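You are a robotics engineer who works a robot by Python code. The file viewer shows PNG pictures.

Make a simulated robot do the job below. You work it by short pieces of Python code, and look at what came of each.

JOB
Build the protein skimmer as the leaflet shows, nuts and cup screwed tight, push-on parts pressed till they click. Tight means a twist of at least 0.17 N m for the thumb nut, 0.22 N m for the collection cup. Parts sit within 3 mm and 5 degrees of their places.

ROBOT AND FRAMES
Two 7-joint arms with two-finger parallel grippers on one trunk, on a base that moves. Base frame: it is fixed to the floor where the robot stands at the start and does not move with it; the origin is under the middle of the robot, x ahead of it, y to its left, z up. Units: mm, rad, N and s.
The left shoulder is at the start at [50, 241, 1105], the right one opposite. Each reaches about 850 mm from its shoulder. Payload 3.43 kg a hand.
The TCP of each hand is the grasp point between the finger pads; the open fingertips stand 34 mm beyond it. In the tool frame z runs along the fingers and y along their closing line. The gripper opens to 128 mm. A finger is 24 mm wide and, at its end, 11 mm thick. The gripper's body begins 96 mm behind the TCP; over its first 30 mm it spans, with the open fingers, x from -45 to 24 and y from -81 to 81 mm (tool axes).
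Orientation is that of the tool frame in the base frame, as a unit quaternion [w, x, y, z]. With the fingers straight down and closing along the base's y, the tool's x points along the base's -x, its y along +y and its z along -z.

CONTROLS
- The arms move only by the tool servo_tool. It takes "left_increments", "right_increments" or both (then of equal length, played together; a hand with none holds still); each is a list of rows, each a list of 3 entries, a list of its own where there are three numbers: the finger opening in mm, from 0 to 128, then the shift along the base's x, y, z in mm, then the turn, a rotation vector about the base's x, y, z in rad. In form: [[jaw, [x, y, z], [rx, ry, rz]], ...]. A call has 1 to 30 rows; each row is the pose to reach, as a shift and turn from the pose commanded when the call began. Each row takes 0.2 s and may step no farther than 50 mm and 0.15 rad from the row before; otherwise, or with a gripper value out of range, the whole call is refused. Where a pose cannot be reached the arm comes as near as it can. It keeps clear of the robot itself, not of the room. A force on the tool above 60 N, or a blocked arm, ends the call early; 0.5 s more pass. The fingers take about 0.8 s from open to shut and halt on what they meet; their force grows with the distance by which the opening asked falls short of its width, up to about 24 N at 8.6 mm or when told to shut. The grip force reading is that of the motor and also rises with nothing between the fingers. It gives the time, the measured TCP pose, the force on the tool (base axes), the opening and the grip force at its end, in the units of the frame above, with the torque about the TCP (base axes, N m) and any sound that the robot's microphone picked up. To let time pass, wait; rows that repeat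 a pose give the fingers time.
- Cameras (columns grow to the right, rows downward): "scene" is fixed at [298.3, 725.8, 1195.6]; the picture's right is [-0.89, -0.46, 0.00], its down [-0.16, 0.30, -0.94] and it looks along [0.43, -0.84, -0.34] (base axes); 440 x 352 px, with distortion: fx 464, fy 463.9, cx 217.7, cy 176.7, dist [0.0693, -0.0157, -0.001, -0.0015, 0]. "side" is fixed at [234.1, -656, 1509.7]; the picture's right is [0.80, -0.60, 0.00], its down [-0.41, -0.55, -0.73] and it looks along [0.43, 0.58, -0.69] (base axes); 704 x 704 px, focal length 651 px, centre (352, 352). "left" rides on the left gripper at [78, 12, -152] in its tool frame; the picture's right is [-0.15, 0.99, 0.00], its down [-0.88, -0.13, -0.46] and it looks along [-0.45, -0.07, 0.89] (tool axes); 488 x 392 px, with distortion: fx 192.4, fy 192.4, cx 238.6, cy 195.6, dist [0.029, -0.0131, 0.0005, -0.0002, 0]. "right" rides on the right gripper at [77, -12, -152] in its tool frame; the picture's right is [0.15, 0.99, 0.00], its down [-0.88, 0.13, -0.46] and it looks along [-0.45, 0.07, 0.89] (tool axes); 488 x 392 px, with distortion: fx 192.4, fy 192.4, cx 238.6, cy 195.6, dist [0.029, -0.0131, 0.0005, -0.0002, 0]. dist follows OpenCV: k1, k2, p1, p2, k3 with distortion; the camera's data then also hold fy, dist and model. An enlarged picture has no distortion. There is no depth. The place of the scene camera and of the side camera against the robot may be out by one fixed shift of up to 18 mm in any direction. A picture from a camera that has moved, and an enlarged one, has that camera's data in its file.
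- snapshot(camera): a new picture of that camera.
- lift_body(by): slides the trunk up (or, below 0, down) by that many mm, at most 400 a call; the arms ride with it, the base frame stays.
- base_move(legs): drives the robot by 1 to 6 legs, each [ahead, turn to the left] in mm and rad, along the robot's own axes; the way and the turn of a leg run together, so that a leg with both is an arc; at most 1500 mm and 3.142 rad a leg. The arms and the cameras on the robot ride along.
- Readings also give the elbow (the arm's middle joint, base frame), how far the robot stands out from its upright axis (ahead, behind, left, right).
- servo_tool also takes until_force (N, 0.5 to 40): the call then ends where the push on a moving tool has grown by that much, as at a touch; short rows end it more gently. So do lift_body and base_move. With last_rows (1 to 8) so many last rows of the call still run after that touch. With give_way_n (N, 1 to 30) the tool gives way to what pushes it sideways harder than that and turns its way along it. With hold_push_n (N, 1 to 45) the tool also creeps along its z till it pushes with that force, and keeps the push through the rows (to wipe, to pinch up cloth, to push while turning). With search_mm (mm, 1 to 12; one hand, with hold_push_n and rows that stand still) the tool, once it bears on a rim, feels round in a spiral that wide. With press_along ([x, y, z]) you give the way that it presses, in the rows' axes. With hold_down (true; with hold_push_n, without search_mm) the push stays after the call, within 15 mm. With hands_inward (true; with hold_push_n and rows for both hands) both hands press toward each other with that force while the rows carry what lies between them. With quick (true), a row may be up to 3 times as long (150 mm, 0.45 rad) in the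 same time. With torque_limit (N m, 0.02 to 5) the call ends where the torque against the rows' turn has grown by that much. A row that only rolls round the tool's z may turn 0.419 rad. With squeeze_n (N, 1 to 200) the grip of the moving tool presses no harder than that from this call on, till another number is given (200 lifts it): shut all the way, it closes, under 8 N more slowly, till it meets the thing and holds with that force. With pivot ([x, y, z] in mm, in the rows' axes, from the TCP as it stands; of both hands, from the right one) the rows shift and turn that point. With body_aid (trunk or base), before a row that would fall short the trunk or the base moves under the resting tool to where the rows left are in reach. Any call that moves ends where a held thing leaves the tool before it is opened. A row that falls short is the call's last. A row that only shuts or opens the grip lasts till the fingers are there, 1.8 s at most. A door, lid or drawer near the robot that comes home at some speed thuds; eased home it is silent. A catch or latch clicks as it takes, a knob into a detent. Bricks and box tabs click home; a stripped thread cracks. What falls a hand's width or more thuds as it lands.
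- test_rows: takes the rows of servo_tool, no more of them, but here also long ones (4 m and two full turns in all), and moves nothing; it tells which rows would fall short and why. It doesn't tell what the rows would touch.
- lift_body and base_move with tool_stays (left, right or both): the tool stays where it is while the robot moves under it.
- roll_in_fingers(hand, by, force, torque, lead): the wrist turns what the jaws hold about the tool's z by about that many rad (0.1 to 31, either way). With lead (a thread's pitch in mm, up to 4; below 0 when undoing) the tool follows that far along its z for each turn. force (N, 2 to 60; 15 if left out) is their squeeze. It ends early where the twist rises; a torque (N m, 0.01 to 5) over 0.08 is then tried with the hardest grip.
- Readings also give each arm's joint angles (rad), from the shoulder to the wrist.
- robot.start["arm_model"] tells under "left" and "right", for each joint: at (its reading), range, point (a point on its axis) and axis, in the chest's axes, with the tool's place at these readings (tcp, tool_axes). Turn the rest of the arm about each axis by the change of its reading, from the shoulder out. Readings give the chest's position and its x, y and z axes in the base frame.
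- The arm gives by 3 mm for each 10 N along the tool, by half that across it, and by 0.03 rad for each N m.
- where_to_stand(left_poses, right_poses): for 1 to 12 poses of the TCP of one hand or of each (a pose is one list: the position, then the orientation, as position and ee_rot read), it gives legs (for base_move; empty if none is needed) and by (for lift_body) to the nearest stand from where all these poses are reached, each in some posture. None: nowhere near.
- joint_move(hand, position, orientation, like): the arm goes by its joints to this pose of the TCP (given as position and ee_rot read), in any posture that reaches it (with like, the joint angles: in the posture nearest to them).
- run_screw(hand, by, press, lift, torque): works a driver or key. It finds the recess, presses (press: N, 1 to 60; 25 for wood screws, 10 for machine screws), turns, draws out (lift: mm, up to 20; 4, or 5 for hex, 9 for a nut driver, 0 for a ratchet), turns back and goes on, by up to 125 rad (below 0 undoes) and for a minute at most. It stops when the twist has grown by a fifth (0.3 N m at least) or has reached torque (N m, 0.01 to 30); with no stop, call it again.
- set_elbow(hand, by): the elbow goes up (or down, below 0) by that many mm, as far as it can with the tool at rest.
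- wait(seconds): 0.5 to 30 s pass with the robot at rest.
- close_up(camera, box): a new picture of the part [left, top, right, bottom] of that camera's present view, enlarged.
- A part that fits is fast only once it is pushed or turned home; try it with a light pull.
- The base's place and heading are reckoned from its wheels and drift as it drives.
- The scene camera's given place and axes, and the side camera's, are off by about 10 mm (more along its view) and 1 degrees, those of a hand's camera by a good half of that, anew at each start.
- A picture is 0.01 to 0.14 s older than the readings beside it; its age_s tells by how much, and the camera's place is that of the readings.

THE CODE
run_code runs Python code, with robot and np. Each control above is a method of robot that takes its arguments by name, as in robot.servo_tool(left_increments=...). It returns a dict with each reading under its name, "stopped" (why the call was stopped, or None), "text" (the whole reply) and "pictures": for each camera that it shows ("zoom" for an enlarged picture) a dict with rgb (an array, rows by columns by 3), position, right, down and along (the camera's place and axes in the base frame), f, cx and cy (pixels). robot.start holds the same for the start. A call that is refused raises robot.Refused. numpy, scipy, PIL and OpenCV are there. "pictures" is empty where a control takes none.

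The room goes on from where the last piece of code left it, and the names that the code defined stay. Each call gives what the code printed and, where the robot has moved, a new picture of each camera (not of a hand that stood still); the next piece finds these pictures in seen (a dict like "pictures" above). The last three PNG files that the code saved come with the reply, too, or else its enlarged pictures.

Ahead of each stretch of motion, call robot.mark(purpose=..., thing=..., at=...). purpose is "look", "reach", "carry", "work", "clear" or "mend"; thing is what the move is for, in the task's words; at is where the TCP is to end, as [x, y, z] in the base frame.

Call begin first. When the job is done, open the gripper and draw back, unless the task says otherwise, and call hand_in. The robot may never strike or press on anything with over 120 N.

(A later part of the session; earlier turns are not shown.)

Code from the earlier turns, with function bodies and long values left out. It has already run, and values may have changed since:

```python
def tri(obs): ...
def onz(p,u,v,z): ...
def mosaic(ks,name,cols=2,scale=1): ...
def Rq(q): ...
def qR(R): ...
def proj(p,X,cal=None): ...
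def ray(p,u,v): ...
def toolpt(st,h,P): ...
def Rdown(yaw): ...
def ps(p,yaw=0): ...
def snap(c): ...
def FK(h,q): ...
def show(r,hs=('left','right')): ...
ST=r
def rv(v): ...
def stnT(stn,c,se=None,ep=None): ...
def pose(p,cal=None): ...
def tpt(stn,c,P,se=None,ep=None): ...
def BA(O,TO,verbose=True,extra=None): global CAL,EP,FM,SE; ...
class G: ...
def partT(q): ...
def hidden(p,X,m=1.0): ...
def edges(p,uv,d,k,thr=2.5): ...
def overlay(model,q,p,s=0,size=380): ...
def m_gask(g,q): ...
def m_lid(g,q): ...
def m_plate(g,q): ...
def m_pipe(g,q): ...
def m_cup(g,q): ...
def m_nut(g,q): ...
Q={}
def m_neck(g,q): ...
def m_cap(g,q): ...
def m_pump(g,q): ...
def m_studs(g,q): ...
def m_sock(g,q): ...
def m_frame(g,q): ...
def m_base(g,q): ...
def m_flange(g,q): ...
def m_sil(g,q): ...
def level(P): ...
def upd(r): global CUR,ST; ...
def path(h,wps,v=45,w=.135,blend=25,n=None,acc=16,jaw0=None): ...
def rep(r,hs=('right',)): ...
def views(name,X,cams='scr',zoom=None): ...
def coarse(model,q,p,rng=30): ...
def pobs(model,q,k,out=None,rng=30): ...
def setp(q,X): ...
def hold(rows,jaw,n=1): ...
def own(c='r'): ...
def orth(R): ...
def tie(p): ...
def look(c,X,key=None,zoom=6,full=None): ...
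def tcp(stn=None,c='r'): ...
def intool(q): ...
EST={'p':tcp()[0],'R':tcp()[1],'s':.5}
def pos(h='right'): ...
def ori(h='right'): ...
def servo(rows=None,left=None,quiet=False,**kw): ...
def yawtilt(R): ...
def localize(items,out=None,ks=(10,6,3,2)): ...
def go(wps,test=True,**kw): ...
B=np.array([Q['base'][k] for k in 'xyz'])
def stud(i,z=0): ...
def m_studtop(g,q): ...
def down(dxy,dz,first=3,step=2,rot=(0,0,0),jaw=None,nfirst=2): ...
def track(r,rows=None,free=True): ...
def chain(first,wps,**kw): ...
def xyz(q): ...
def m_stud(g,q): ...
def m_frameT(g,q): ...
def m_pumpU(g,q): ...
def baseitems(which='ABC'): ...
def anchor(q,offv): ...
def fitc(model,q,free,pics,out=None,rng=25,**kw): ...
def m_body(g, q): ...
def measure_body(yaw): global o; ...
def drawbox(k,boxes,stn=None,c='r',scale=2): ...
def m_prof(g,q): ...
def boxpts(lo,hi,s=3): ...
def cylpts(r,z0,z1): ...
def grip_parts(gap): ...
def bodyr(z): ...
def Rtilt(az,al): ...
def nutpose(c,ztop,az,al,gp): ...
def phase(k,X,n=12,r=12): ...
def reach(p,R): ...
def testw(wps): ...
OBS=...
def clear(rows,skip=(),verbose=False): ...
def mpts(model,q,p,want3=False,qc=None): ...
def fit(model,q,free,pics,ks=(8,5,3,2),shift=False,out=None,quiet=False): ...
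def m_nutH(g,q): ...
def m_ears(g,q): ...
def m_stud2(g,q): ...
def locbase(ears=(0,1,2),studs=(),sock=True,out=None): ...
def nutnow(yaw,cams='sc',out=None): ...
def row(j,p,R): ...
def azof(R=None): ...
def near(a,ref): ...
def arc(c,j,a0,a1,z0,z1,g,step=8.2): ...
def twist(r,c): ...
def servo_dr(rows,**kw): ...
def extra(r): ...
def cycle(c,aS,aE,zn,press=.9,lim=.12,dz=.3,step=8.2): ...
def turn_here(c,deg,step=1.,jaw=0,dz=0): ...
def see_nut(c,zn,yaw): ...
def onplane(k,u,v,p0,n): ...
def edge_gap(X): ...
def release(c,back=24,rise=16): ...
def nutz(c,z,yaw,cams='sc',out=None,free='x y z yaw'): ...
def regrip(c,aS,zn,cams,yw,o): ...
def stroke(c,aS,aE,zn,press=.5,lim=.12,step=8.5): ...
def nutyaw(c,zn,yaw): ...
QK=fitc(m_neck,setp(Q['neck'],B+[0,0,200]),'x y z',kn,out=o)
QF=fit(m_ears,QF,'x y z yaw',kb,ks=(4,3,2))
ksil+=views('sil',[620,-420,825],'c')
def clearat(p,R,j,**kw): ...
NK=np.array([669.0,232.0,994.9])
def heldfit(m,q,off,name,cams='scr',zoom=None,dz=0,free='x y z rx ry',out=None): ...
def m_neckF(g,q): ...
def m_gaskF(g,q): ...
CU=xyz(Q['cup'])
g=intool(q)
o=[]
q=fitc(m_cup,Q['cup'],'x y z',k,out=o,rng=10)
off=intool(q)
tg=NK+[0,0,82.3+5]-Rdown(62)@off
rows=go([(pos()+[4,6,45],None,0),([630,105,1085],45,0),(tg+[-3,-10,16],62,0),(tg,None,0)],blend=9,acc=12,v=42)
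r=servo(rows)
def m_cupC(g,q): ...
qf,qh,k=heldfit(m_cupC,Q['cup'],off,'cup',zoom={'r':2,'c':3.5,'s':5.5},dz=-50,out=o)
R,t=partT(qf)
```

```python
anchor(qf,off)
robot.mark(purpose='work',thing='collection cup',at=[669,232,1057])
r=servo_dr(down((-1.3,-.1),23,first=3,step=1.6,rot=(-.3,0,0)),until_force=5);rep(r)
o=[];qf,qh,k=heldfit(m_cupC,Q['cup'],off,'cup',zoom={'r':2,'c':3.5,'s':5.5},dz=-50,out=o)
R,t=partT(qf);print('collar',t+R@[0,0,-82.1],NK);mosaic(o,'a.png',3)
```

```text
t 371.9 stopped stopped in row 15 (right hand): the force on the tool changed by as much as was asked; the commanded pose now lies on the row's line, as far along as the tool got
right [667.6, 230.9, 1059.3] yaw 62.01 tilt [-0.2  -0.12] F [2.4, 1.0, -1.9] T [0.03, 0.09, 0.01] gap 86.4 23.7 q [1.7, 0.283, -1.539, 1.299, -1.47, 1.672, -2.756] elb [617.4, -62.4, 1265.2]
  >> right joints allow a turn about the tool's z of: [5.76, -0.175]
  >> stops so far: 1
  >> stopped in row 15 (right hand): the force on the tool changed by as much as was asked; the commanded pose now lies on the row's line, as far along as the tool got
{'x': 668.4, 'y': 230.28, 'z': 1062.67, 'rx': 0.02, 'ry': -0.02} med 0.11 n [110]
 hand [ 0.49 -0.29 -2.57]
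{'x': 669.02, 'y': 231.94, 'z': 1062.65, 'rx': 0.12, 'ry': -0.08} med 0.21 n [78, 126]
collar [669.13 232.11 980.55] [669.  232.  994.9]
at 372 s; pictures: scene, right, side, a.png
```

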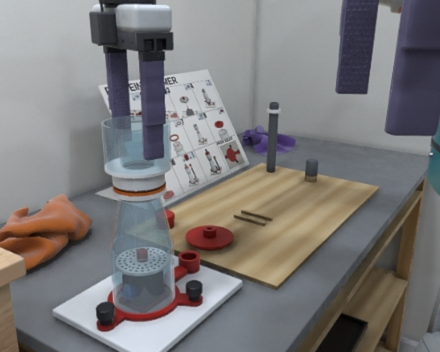

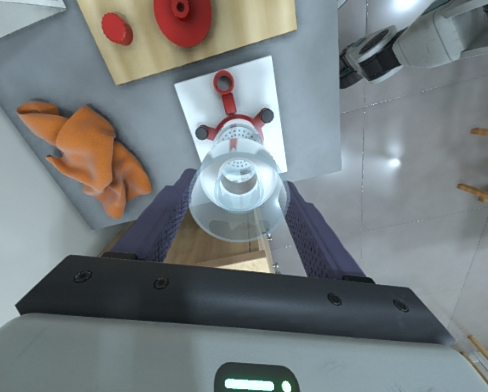

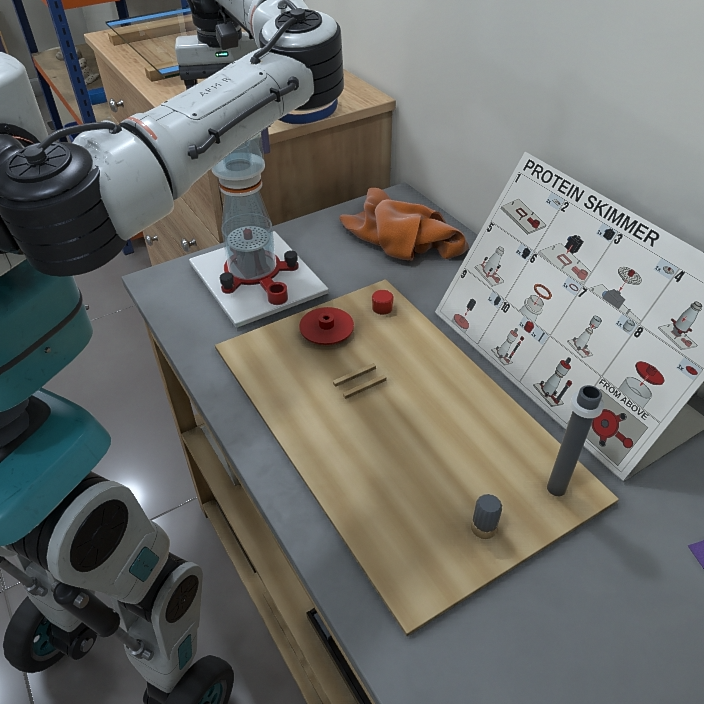

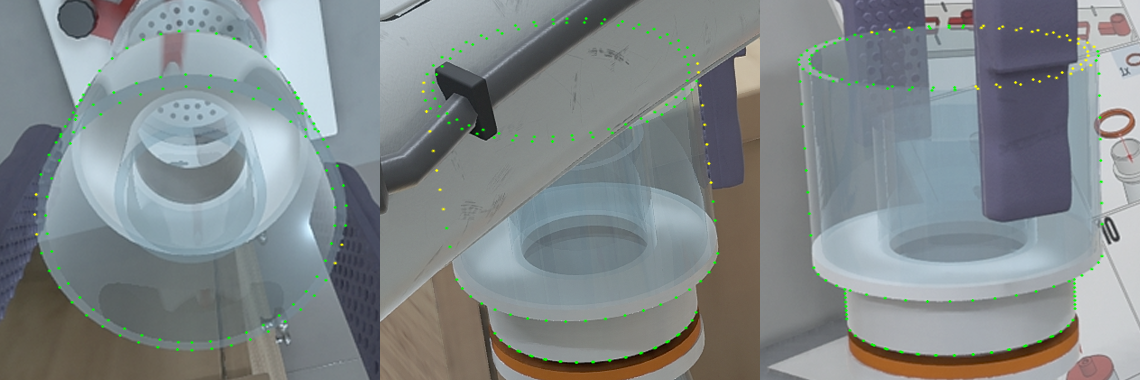

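```python
off=np.array([.45,-.3,-2.55]);anchor(qf,off)
rows=turn_here(NK,-128,step=8.5,dz=-1.)
for a in rows: a[1]=(np.array(a[1])+[.3,.1,-1.6]).tolist()
r=servo_dr(rows,torque_limit=.15);rep(r)
def cupz(z):
    global o
    k=views('cup',[669,232,z-55],'sc',{'c':3.5,'s':5.5});o=[]
    return fit(m_cupC,setp(Q['cup'],[669,232,z]),'x y z rx ry',k,out=o,ks=(5,3,2))
q=cupz(1061.7);mosaic(o,'a.png')
```

```text
t 375.2 stopped None
right [668.7, 232.5, 1057.8] yaw -66.01 tilt [-0.03  0.16] F [-0.1, 0.0, -0.7] T [0.03, -0.01, 0.04] gap 86.4 23.7 q [1.737, 0.288, -1.606, 1.304, -1.417, 1.621, -0.529] elb [617.8, -65.3, 1274.9]
  >> right joints allow a turn about the tool's z of: [3.84, -2.443]
  >> stops so far: 1
{'x': 669.11, 'y': 231.96, 'z': 1060.56, 'rx': 0.09, 'ry': 0.03} med 0.20 n [87, 145]
at 375 s; pictures: scene, right, side, a.png
```

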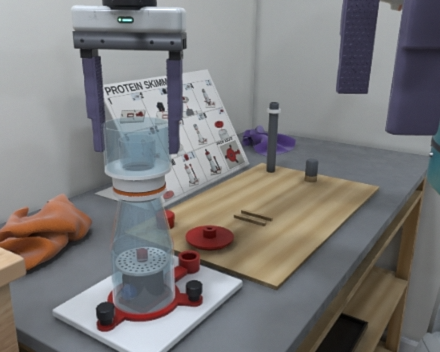

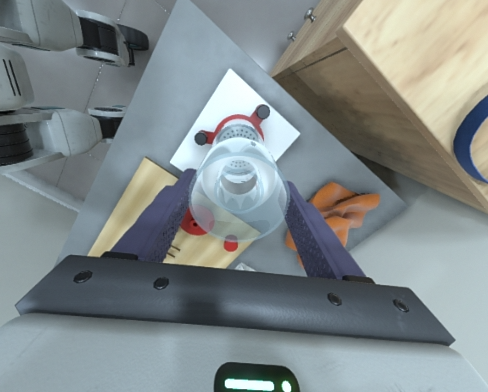

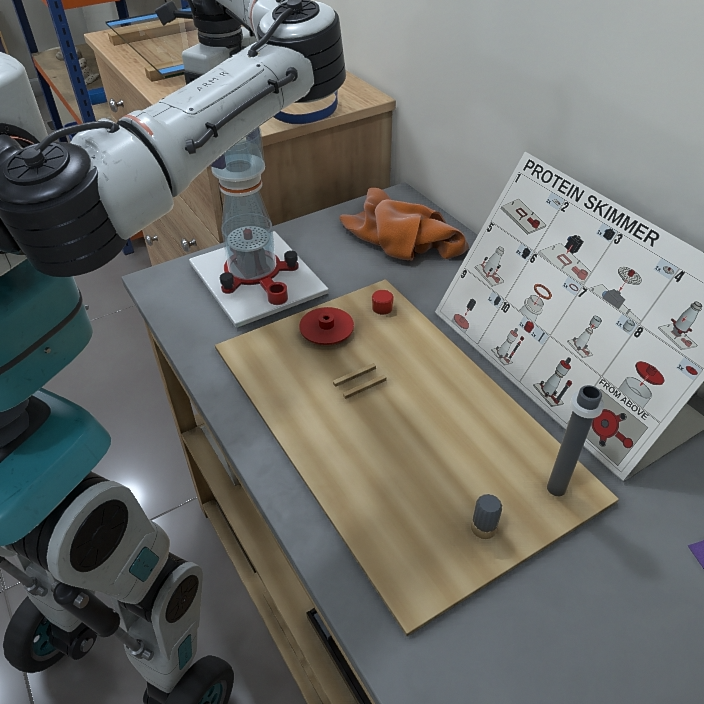

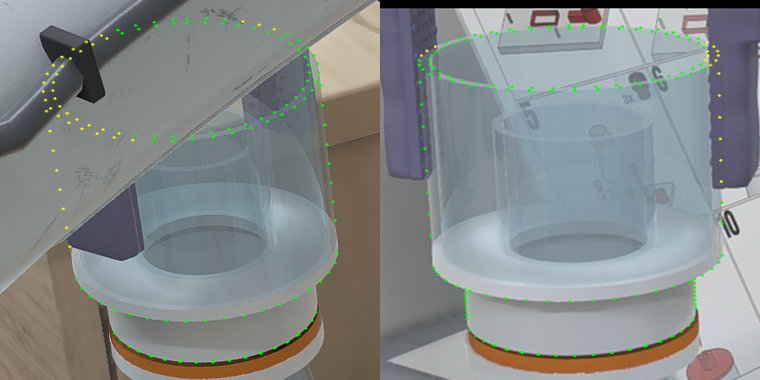

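```python
rows=turn_here(NK,-135,step=4.5,dz=-1.8)
for a in rows: a[1]=(np.array(a[1])+[0,0,-1.2]).tolist()
r=servo_dr(rows,torque_limit=.11);rep(r)
q=cupz(1059.5);mosaic(o,'a.png')
```

```text
t 377.3 stopped stopped in row 9 (right hand): the torque grew by the amount asked; the commanded pose is now the measured one
right [668.6, 232.5, 1057.3] yaw -99.08 tilt [0.01 0.16] F [0.2, 0.8, -0.2] T [0.02, -0.02, -0.2] gap 86.4 23.4 q [1.747, 0.29, -1.623, 1.309, -1.407, 1.607, 0.049] elb [614.8, -64.1, 1276.2]
  >> right joints allow a turn about the tool's z of: [2.967, -2.967]
  >> stops so far: 1
  >> stopped in row 9 (right hand): the torque grew by the amount asked; the commanded pose is now the measured one
{'x': 669.11, 'y': 231.91, 'z': 1060.0, 'rx': 0.08, 'ry': 0.01} med 0.14 n [89, 125]
at 377 s; pictures: scene, right, side, a.png
```

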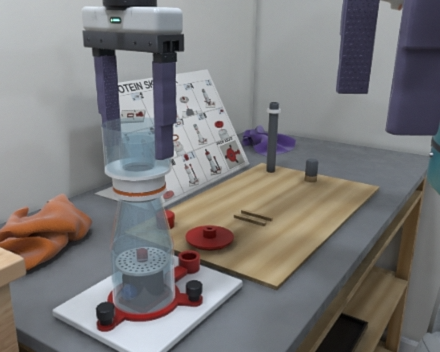

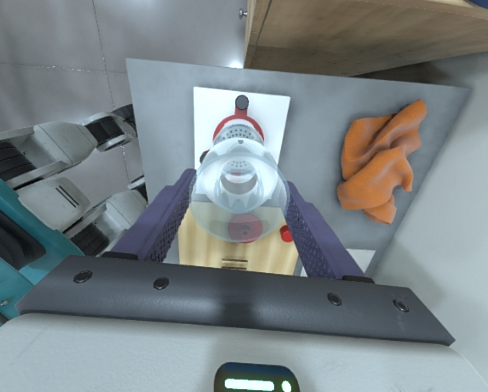

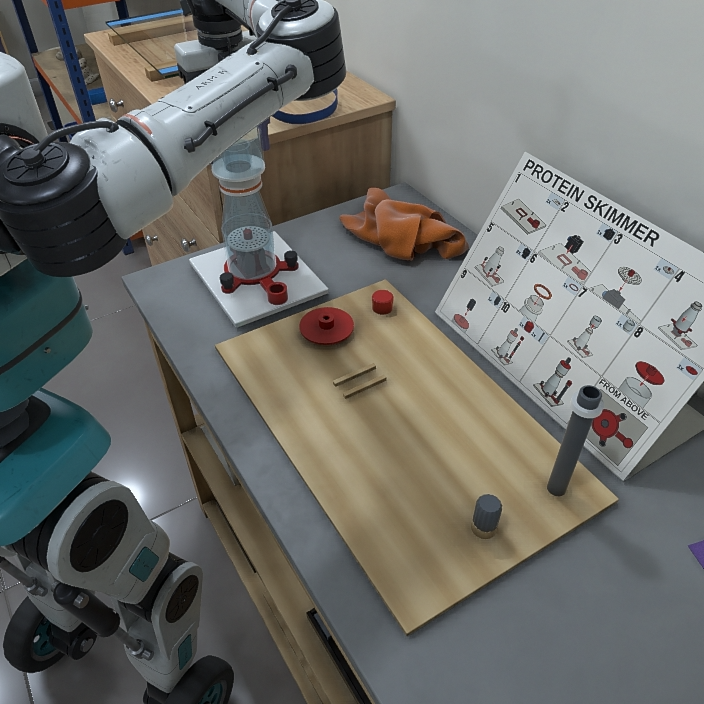

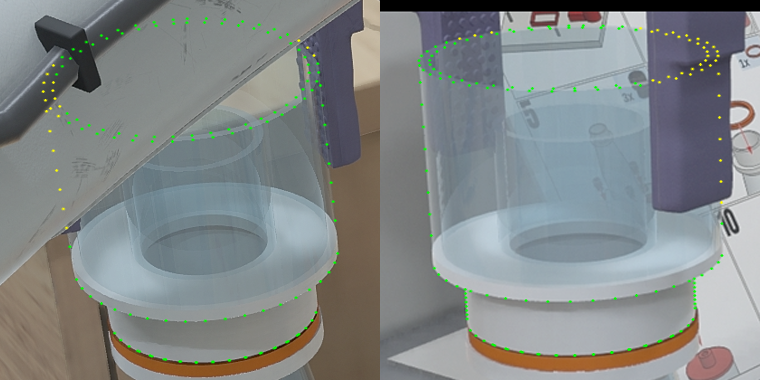

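```python
anchor(q,off)
rows=turn_here(NK,-4,step=1.35,dz=-.1)
for a in rows: a[1]=(np.array(a[1])+[0,0,-1.5]).tolist()
r=servo_dr(rows);rep(r)
q=cupz(1059.9);mosaic(o,'a.png')
def basecheck():
    kb=views('fl',B+[0,-20,6],'sc',{'c':3.2});return fit(m_ears,QF,'x y z yaw',kb,ks=(8,4,3,2))
basecheck();
```

```text
t 378.2 stopped None
right [668.5, 232.2, 1057.2] yaw -101.93 tilt [0.02 0.16] F [0.9, 0.2, 2.1] T [-0.03, 0.03, 0.27] gap 86.4 23.9 q [1.747, 0.29, -1.625, 1.307, -1.407, 1.607, 0.101] elb [617.1, -65.1, 1277.6]
  >> right joints allow a turn about the tool's z of: [2.967, -2.967]
  >> stops so far: 1
{'x': 669.08, 'y': 231.88, 'z': 1059.95, 'rx': 0.11, 'ry': 0.01} med 0.17 n [89, 120]
{'x': 668.88, 'y': 231.95, 'z': 800.96, 'yaw': -6.17} med 0.18 n [57, 62]
at 378 s; pictures: scene, right, side, a.png
```

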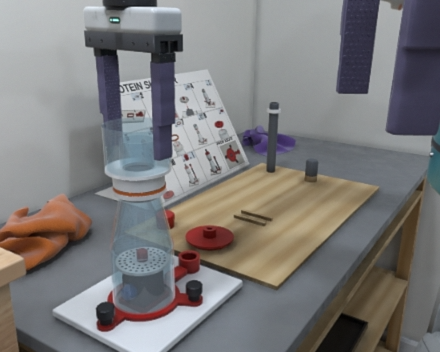

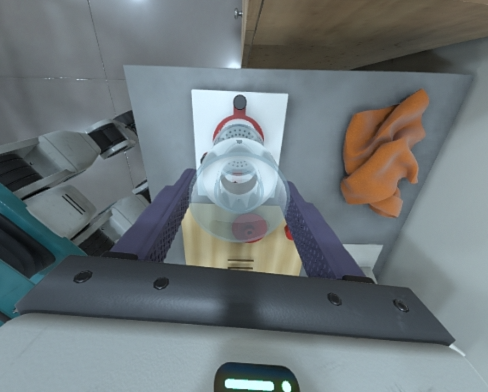

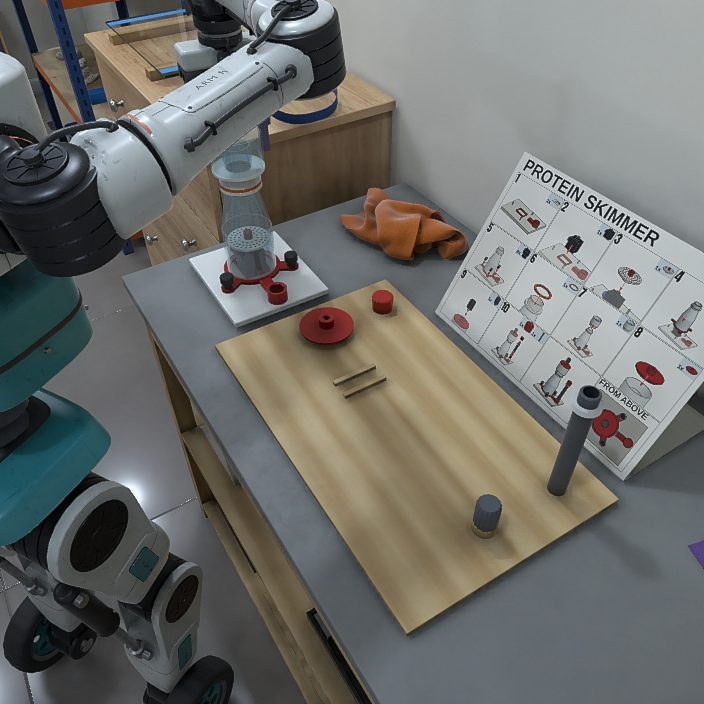

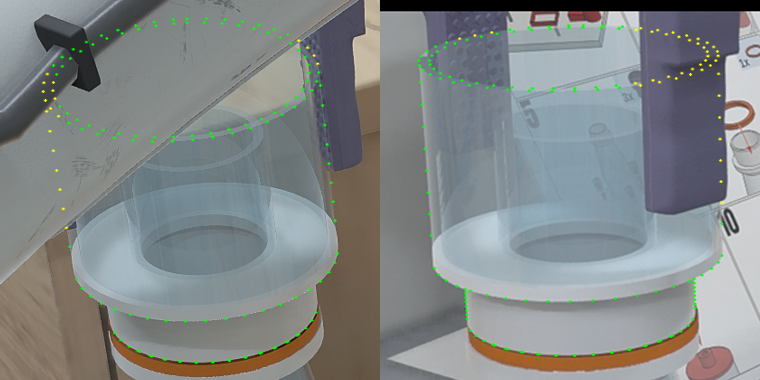

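```python
r=servo_dr(turn_here(NK,-3,step=1.5,dz=-.05));rep(r)
QU=cupz(1059.9);basecheck()
k=views('joint',[669,232,980],'c');mosaic(k,'a.png',1,2)
```

```text
t 379.0 stopped None
right [668.5, 232.2, 1057.2] yaw -105.21 tilt [0.02 0.16] F [0.3, -0.4, 2.9] T [-0.01, 0.03, 0.29] gap 86.4 23.9 q [1.749, 0.29, -1.627, 1.309, -1.405, 1.606, 0.154] elb [617.1, -65.1, 1277.6]
  >> right joints allow a turn about the tool's z of: [2.793, -3.142]
  >> stops so far: 1
{'x': 669.07, 'y': 231.92, 'z': 1059.9, 'rx': 0.11, 'ry': 0.01} med 0.15 n [86, 119]
{'x': 668.88, 'y': 231.95, 'z': 800.97, 'yaw': -6.17} med 0.19 n [57, 62]
at 379 s; pictures: scene, right, side, a.png
```

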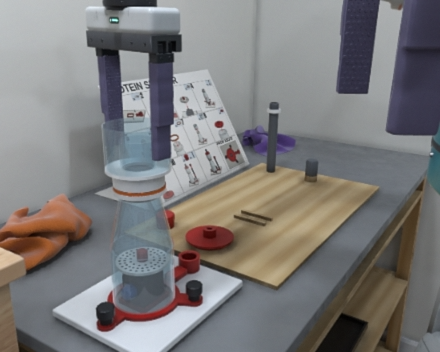

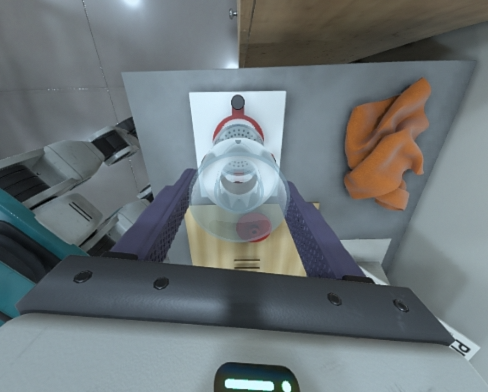

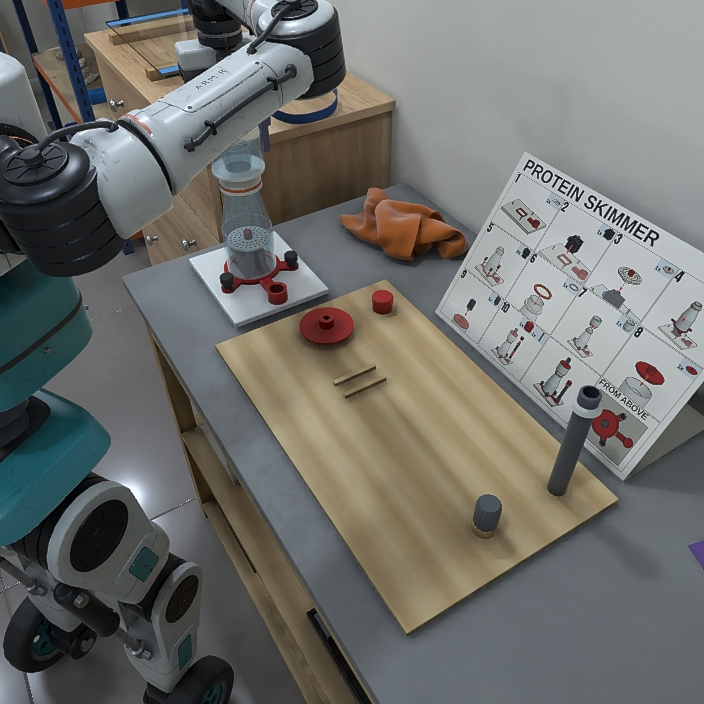

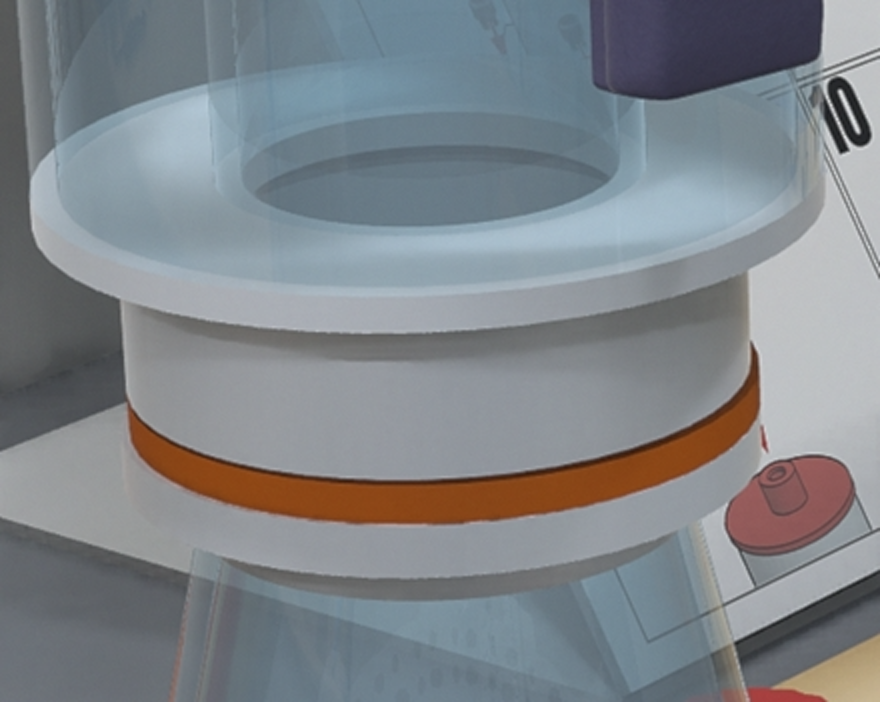

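```python
OBS['body']=(np.array([669.,232]),795.1+np.array([0,6,6.1,94,166,171.9,172,201,201.1,265]),[53,53,45,45,28,28,36,36,44.5,44.5])
robot.mark(purpose='clear',thing='collection cup',at=[669,232,1057.5])
r=servo_dr([[106,[0,0,1.5],[0,0,.01]]]);rep(r)
LI=xyz(Q['lid'])
robot.mark(purpose='reach',thing='lid',at=[LI[0],LI[1],835.3])
rows=go([([669,231,1115],None,106),([675,120,1105],-95,75),([LI[0],LI[1]+5,950],-90,48),([LI[0],LI[1],856],-90,46)],blend=12)
assert clear(rows)>5
r=servo(rows)
o=[];k=views('lid',LI-[0,0,15],'r',zoom={'r':3});q=fitc(m_lid,Q['lid'],'x y z',k,out=o,rng=12);g=intool(q);print(g)
EST['R']=orth(EST['R']+tcp()[1]);print(EST['p']);anchor(Q['lid'],g);print(EST['p'])
k=views('cup',[669,232,1020],'sc',{'c':3.5,'s':5.5});QU2=fit(m_cupC,QU,'x y z rx ry',k,out=o,ks=(4,3,2))
mosaic(o,'a.png',3)
```

```text
t 379.7 stopped None
right [668.3, 232.1, 1057.0] yaw -105.21 tilt [0.02 0.16] F [-0.6, 0.0, -0.9] T [-0.05, 0.03, 0.01] gap 106.1 0.0 q [1.749, 0.29, -1.627, 1.309, -1.405, 1.606, 0.155] elb [617.1, -65.1, 1277.6]
  >> right joints allow a turn about the tool's z of: [3.142, -3.142]
  >> stops so far: 1
clearance {'body': (8.1, 0, 'tip')}
t 382.8 stopped None
right [681.1, 11.5, 853.8] yaw -89.68 tilt [-0.16  0.32] F [0.0, -1.0, 0.0] T [0.01, -0.02, 0.01] gap 46.0 0.1 q [1.414, 0.934, -1.801, 1.787, -1.742, 1.241, -0.239] elb [599.0, -258.6, 1189.5]
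  >> right joints allow a turn about the tool's z of: [3.316, -2.793]
  >> stops so far: 1
{'x': 681.85, 'y': 11.49, 'z': 815.31} med 0.22 n [83]
[-1.14  0.09 39.2 ]
[681.54  10.96 855.08]
[681.85  11.55 854.9 ]
{'x': 669.07, 'y': 231.9, 'z': 1059.91, 'rx': 0.07, 'ry': 0.03} med 0.22 n [114, 162]
at 383 s; pictures: scene, right, side, a.png
```

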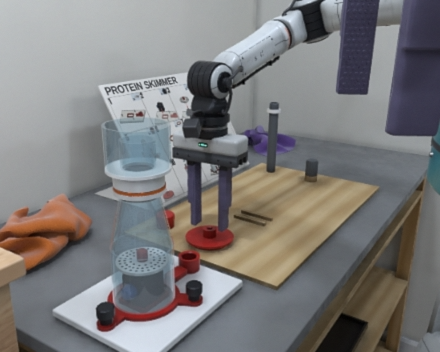

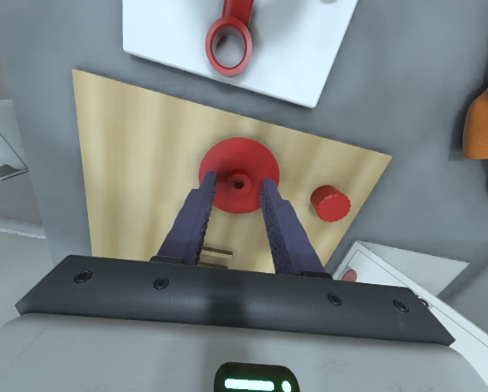

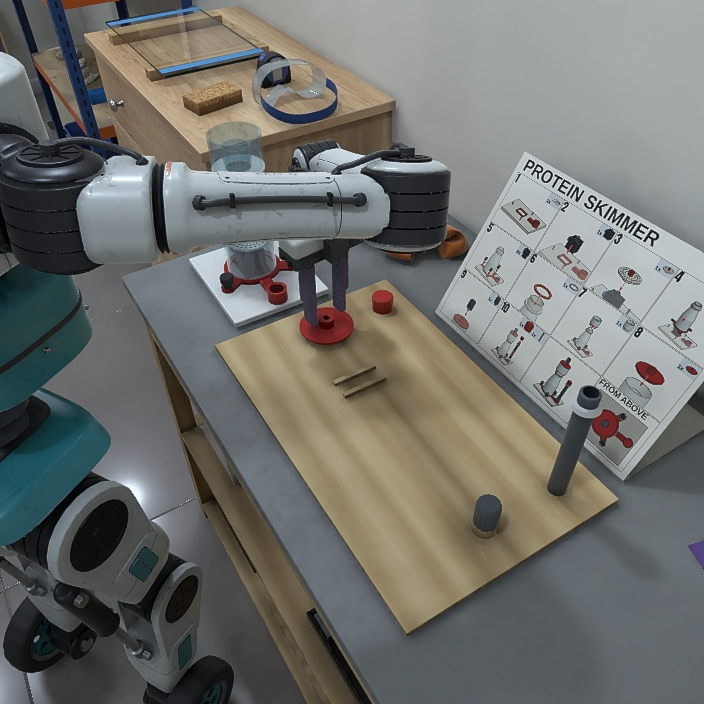

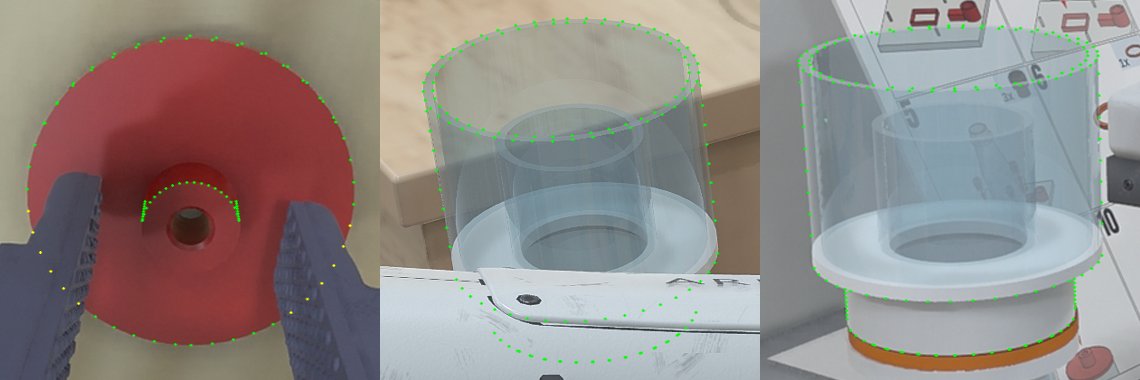

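```python
r=servo(hold(path('right',[([LI[0],LI[1],835.5],-90,42)]),0,1))
assert 23<r['right_finger_gap']<28
o=[];k=views('lid',LI-[0,0,15],'r',zoom={'r':3});q=fitc(m_lid,Q['lid'],'x y z',k,out=o,rng=12);off=intool(q);print(off)
CT=np.array([669.07,231.9,1059.9])
tg=CT+[0,0,27.1+4.5]-Rdown(-90)@off
robot.mark(purpose='carry',thing='lid',at=(tg-[0,0,11.7]).tolist())
rows=go([(pos()+[0,4,50],None,0),([676,105,1115],-90,0),(tg+[0,-10,16],None,0),(tg,None,0)],blend=9,acc=12,v=42)
print(np.array([pos()+a[1] for a in rows]).round()[6:])
r=servo(rows)
qf,qh,k=heldfit(m_lid,Q['lid'],off,'lid',zoom={'r':3,'c':3.5,'s':5.5},dz=-30,out=o)
R,t=partT(qf);print('spigot',t+R@[0,0,-27],CT)
mosaic(o,'a.png',4)
```

```text
t 384.1 stopped None
right [680.2, 10.0, 835.4] yaw -89.68 tilt [ 0.   -0.16] F [-0.5, -0.7, 0.0] T [0.02, 0.02, 0.01] gap 24.6 23.4 q [1.379, 0.918, -1.815, 1.761, -1.773, 1.211, -0.236] elb [599.1, -257.0, 1183.1]
  >> right joints allow a turn about the tool's z of: [3.316, -2.793]
  >> stops so far: 1
{'x': 681.31, 'y': 11.68, 'z': 815.84} med 0.17 n [71]
[ 1.12 -0.22 20.06]
[[ 677.   81. 1055.]
 [ 677.   96. 1093.]
 [ 675.  122. 1117.]
 [ 673.  162. 1121.]
 [ 671.  195. 1125.]
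 [ 670.  218. 1125.]
 [ 669.  228. 1116.]
 [ 669.  231. 1112.]]
t 387.4 stopped None
right [669.3, 230.9, 1112.2] yaw -89.68 tilt [ 0.   -0.16] F [0.5, 0.0, -0.2] T [-0.01, 0.01, 0.03] gap 24.6 23.7 q [1.822, 0.265, -1.566, 1.243, -1.363, 1.717, -0.138] elb [609.6, -60.1, 1298.9]
  >> right joints allow a turn about the tool's z of: [3.142, -2.793]
  >> stops so far: 1
{'x': 670.18, 'y': 232.13, 'z': 1092.11, 'rx': -0.14, 'ry': 0.1} med 0.09 n [67]
 hand [ 1.11 -0.19 20.11]
{'x': 669.77, 'y': 231.09, 'z': 1092.51, 'rx': 0.09, 'ry': 0.05} med 0.19 n [37, 66]
spigot [ 669.75  231.14 1065.51] [ 669.07  231.9  1059.9 ]
at 387 s; pictures: scene, right, side, a.png
```

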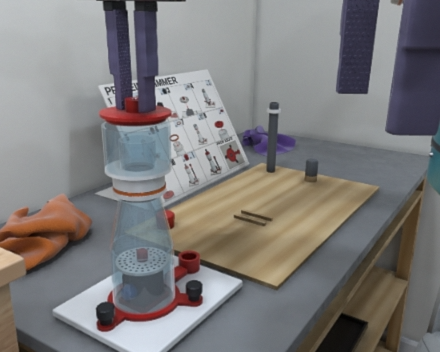

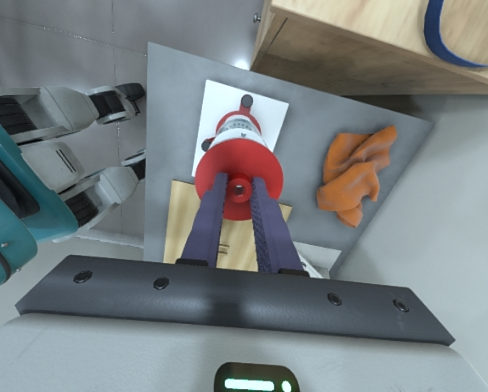

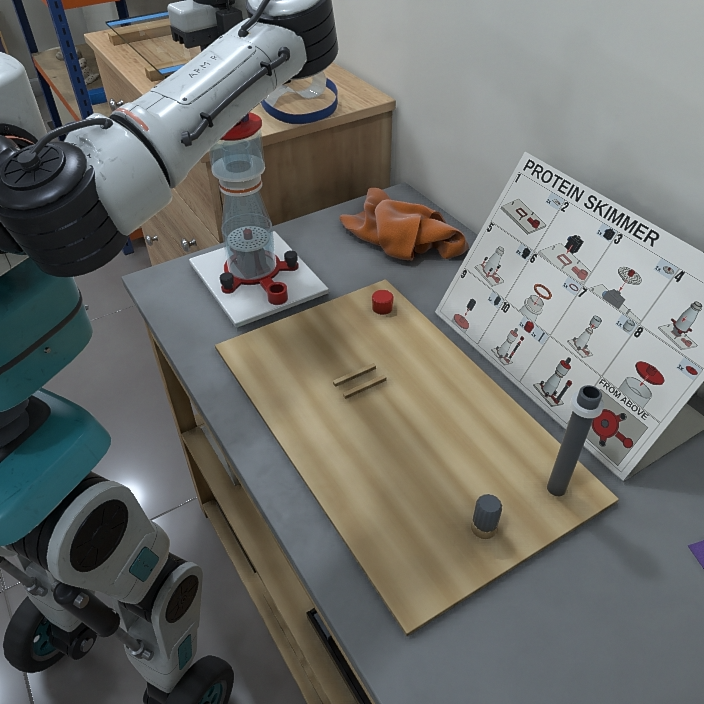

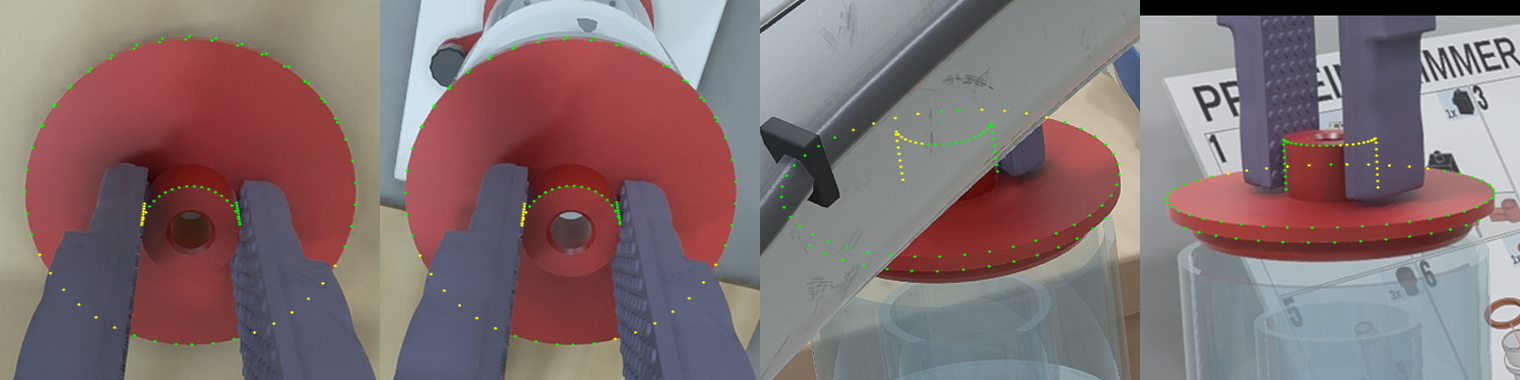

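```python
anchor(qf,off)
robot.mark(purpose='work',thing='lid',at=(tg-[0,0,11.7]).tolist())
r=servo_dr(down((-.7,.75),20.7,first=3,step=2),until_force=24);rep(r)
o=[];qf,qh,k=heldfit(m_lid,Q['lid'],off,'lid',zoom={'r':3,'c':3.5,'s':5.5},dz=-30,out=o);mosaic(o,'a.png',3)
```

```text
t 389.7 stopped None
right [668.3, 230.7, 1099.2] yaw -89.84 tilt [0.24 0.08] F [0.6, -0.3, 12.9] T [-0.11, 0.03, -0.05] gap 24.6 23.8 q [1.799, 0.272, -1.574, 1.262, -1.379, 1.693, -0.127] elb [612.7, -60.4, 1294.1]
  >> right joints allow a turn about the tool's z of: [3.142, -2.793]
  >> stops so far: 1
{'x': 668.73, 'y': 232.66, 'z': 1079.63, 'rx': -0.07, 'ry': 0.07} med 0.12 n [70]
 hand [ 1.15 -0.15 20.07]
{'x': 668.94, 'y': 231.54, 'z': 1079.76, 'rx': 0.13, 'ry': 0.07} med 0.20 n [41, 68]
at 390 s; pictures: scene, right, side, a.png
```

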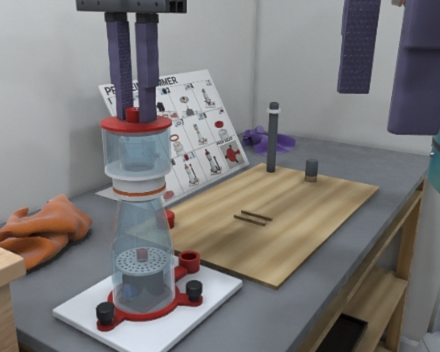

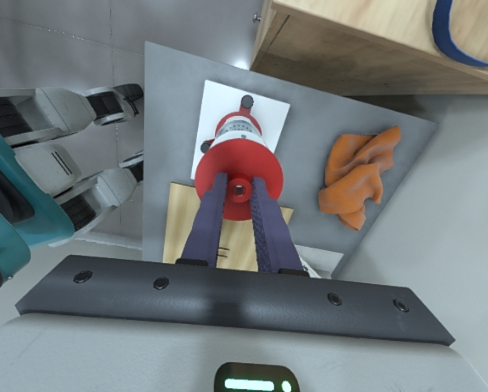

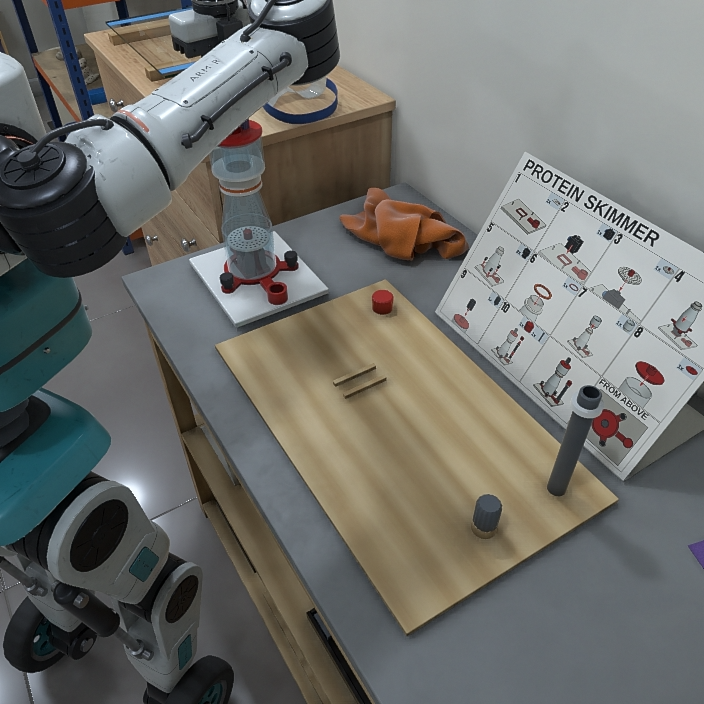

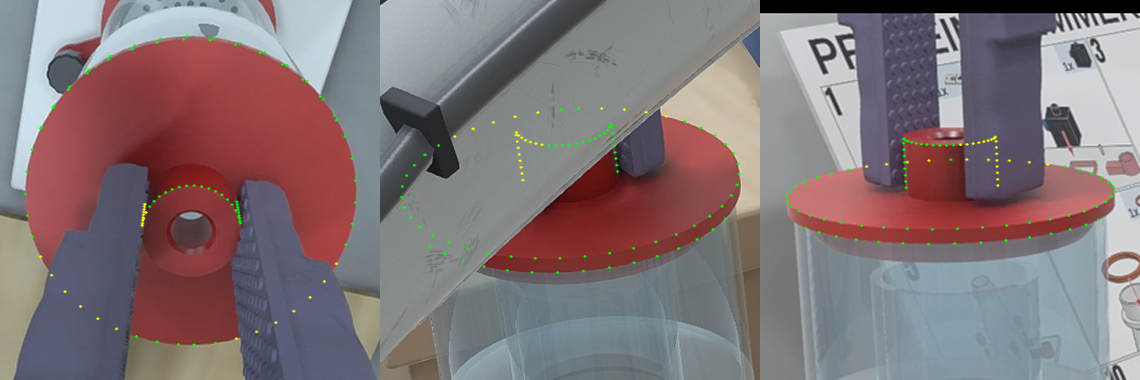

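```python
r=servo_dr([[0,[0,0,-z],[-.002,0,0]] for z in(2.5,5,7.5)]);rep(r)
o=[];qf,qh,k=heldfit(m_lid,Q['lid'],off,'lid',zoom={'r':3,'c':3.5,'s':5.5},dz=-30,out=o)
```

```text
t 390.5 stopped None
right [668.7, 229.8, 1098.3] yaw -90.00 tilt [0.   0.16] F [-0.1, -0.2, 23.2] T [-0.14, 0.17, -0.09] gap 24.7 23.9 q [1.794, 0.276, -1.574, 1.264, -1.382, 1.688, -0.126] elb [609.3, -63.5, 1295.0]
  >> right joints allow a turn about the tool's z of: [3.142, -2.793]
  >> stops so far: 1
{'x': 668.41, 'y': 231.73, 'z': 1079.72, 'rx': -0.25, 'ry': 0.25} med 0.17 n [71]
 hand [ 1.06 -0.11 18.67]
{'x': 668.94, 'y': 231.49, 'z': 1079.68, 'rx': 0.14, 'ry': 0.08} med 0.21 n [40, 68]
at 391 s; pictures: scene, side, 636_zoom.png, 637_zoom.png, 639_zoom.png
```

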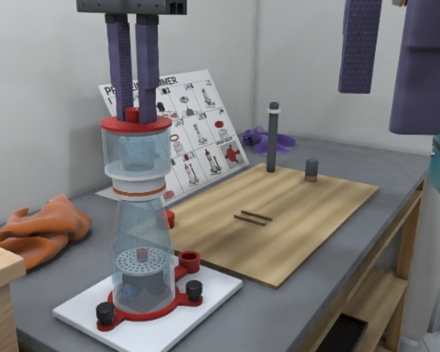

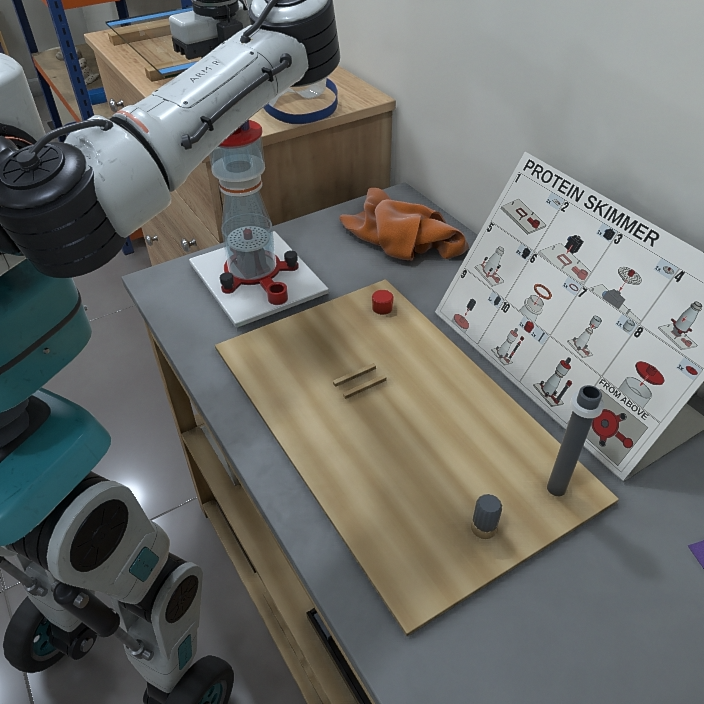

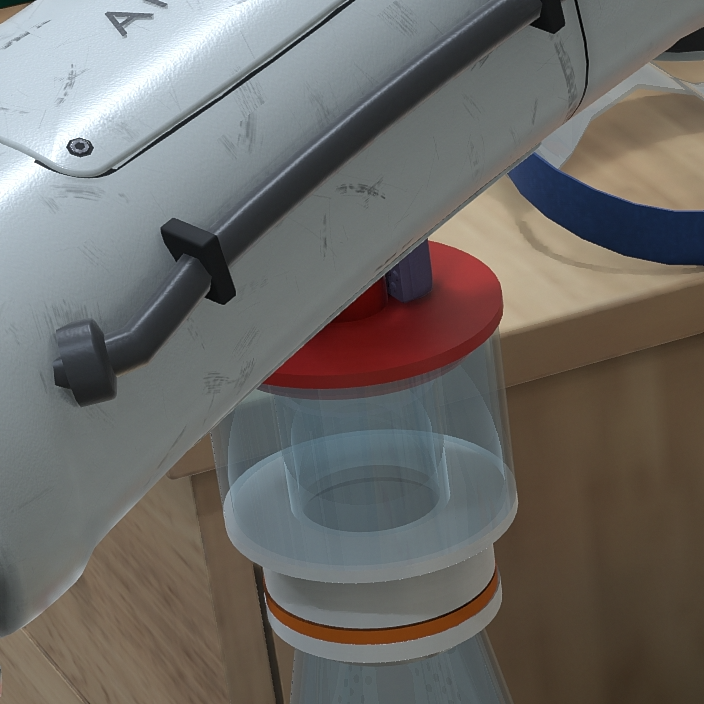

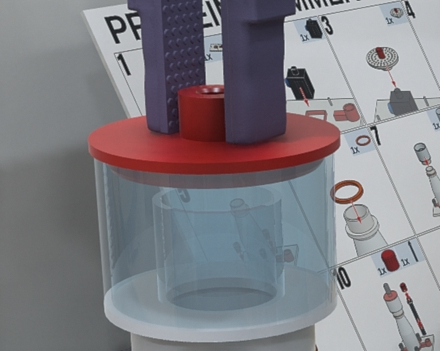

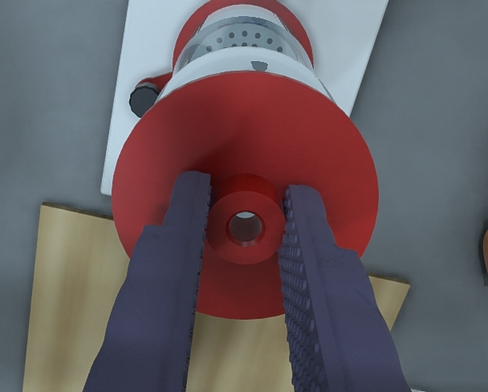

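```python
OBS['body']=(np.array([669.,232]),795.1+np.array([0,6,6.1,94,166,171.9,172,201,201.1,264.8,264.9,269,269.1,285]),[53,53,45,45,28,28,36,36,44.5,44.5,46,46,13,13])
def clear(rows,skip=()):
    best={}
    for i,(j,d,w) in enumerate(rows):
        p=pos()+d;R=rv(w)@ori()
        for n,X in grip_parts(j if j>0 else ST['right_finger_gap']).items():
            W=X@R.T+p
            for on,(c,zs,rs) in OBS.items():
                if on in skip: continue
                rr=np.hypot(W[:,0]-c[0],W[:,1]-c[1]);m=rr<120
                if not m.any(): continue
                zz=np.r_[np.arange(780,zs[-1],2.),[z for z in zs if z>780]];ri=np.interp(zz,zs,rs)
                dd=np.hypot(np.maximum(rr[m,None]-ri,0),W[m,2,None]-zz).min()
                if dd<best.get(on,(1e9,))[0]: best[on]=(round(float(dd),1),i,n)
    print('clearance',{k:v for k,v in best.items() if v[0]<60});return min([v[0] for v in best.values()]+[99])
robot.mark(purpose='clear',thing='lid',at=[669,230.5,1099])
r=servo_dr([[0,[0,0,13.6],[.002,0,0]],[46,[0,0,14.5],[.002,0,0]]]);rep(r)
SI=xyz(Q['sil'])
robot.mark(purpose='reach',thing='silencer',at=[SI[0],SI[1],852])
rows=go([([669,229,1135],None,46),([675,110,1115],None,50),([665,-130,990],None,52),([SI[0],SI[1]+8,925],-90,52),([SI[0],SI[1],884],-90,52)],blend=12)
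assert clear(rows)>5
r=servo(rows)
def m_silR(g,q):
    n=int(q['N']);a=np.arange(2*n+1)*np.pi/n;U=np.stack([np.cos(a),np.sin(a),0*a],1);R=np.where(np.arange(2*n+1)%2,q['Rv'],q['R'])[:,None]
    V=U*R-[0,0,q['ch']];T=U*(R-q['ch'])
    for i in range(2*n):
        u=(U[i]+U[i+1])/2;fr=(g.cam-V[i])@u>0;vis=(g.cam-V[i])@(u+[0,0,1])>0
        if g.cam[2]>0: g.seg(T[i],T[i+1],2)
        elif fr: g.seg(T[i],T[i+1],2)
        if fr: g.seg(U[i]*R[i]-[0,0,q['h']],U[i+1]*R[i+1]-[0,0,q['h']],2)
        elif vis: g.seg(V[i],V[i+1],2)
    g.sil(q['R']-.1,-4,-q['h'],n=10)
    if q.get('L') and g.c=='c': g.sil(q['rs'],-q['h']-3,-q['h']-q['L']+1);g.circ(q['rs']-1,-q['h']-q['L'],[(-50,50)])
o=[];k=views('sil',SI-[0,0,15],'cr',zoom={'r':5})
best=min((fit(m_silR,dict(Q['sil'],N=n,R=16.3,Rv=15.7,ch=2.5,yaw=y),'x y z yaw R Rv ch h',['s1_nut3',ksil[1]],ks=(4,3,2),quiet=True) for n in(14,16,18) for y in(0,8,16)),key=lambda q:q['med'])
QS=fit(m_silR,best,'x y z yaw R Rv ch h',['s1_nut3',ksil[1]],ks=(2,),out=o);print(QS['N'])
q=fitc(m_silR,QS,'x y yaw',k[1:],out=o,rng=14);g=intool(q);print(g)
EST['R']=orth(EST['R']+tcp()[1]);print(EST['p']);anchor(QS,g);print(EST['p'])
k=views('lid',[669,232,1065],'sc',{'c':4,'s':6});QL=fit(m_lid,dict(qf,rx=0,ry=0),'x y z rx ry',k,out=o,ks=(4,3,2))
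mosaic(o,'a.png',3)
```

```text
t 391.6 stopped None
right [669.8, 230.2, 1099.5] yaw -89.84 tilt [0.16 0.  ] F [0.9, -0.5, -0.3] T [-0.02, 0.0, 0.02] gap 45.8 0.1 q [1.799, 0.276, -1.573, 1.267, -1.381, 1.693, -0.127] elb [611.4, -64.2, 1293.0]
  >> right joints allow a turn about the tool's z of: [3.142, -2.793]
  >> stops so far: 1
clearance {'body': (9.8, 0, 'tip'), 'sil': (10.8, 19, 'tip'), 'pipe': (39.4, 19, 'house')}
t 396.0 stopped None
right [617.8, -419.9, 882.3] yaw -89.76 tilt [ 0.16 -0.32] F [0.2, 0.4, 0.4] T [0.0, 0.01, -0.01] gap 51.8 0.1 q [1.592, 2.025, -1.925, 1.717, -1.637, 1.241, -1.426] elb [332.8, -439.2, 1215.3]
  >> right joints allow a turn about the tool's z of: [4.363, -1.571]
  >> stops so far: 1
Traceback (most recent call last):
  File "code93", line 36, in <module>
    best=min((fit(m_silR,dict(Q['sil'],N=n,R=16.3,Rv=15.7,ch=2.5,yaw=y),'x y z yaw R Rv ch h',['s1_nut3',ksil[1]],ks=(4,3,2),quiet=True) for n in(14,16,18) for y in(0,8,16)),key=lambda q:q['med'])
  File "code93", line 36, in <genexpr>
    best=min((fit(m_silR,dict(Q['sil'],N=n,R=16.3,Rv=15.7,ch=2.5,yaw=y),'x y z yaw R Rv ch h',['s1_nut3',ksil[1]],ks=(4,3,2),quiet=True) for n in(14,16,18) for y in(0,8,16)),key=lambda q:q['med'])
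              ~~~^^^^^^^^^^^^^^^^^^^^^^^^^^^^^^^^^^^^^^^^^^^^^^^^^^^^^^^^^^^^^^^^^^^^^^^^^^^^^^^^^^^^^^^^^^^^^^^^^^^^^^^^^^^^^^^^^^^^^^^
  File "code48", line 19, in fit
    s=least_squares(res,q0,loss='cauchy',f_scale=max(.6,k/4),max_nfev=30);q.update(zip(free,s.x))
  File "code48", line 18, in res
    return np.concatenate([(((mpts(model,qq,p,qc=q)-e)*n).sum(1))[ok] for p,(e,n,ok) in zip(ps,E)]+[.1*(x-q0)])
                              ~~~~~~~~~~~~~~~~~~~~~^~
ValueError: operands could not be broadcast together with shapes (122,2) (124,2)
at 396 s; pictures: scene, right, side, 644_zoom.png, 646_zoom.png
```

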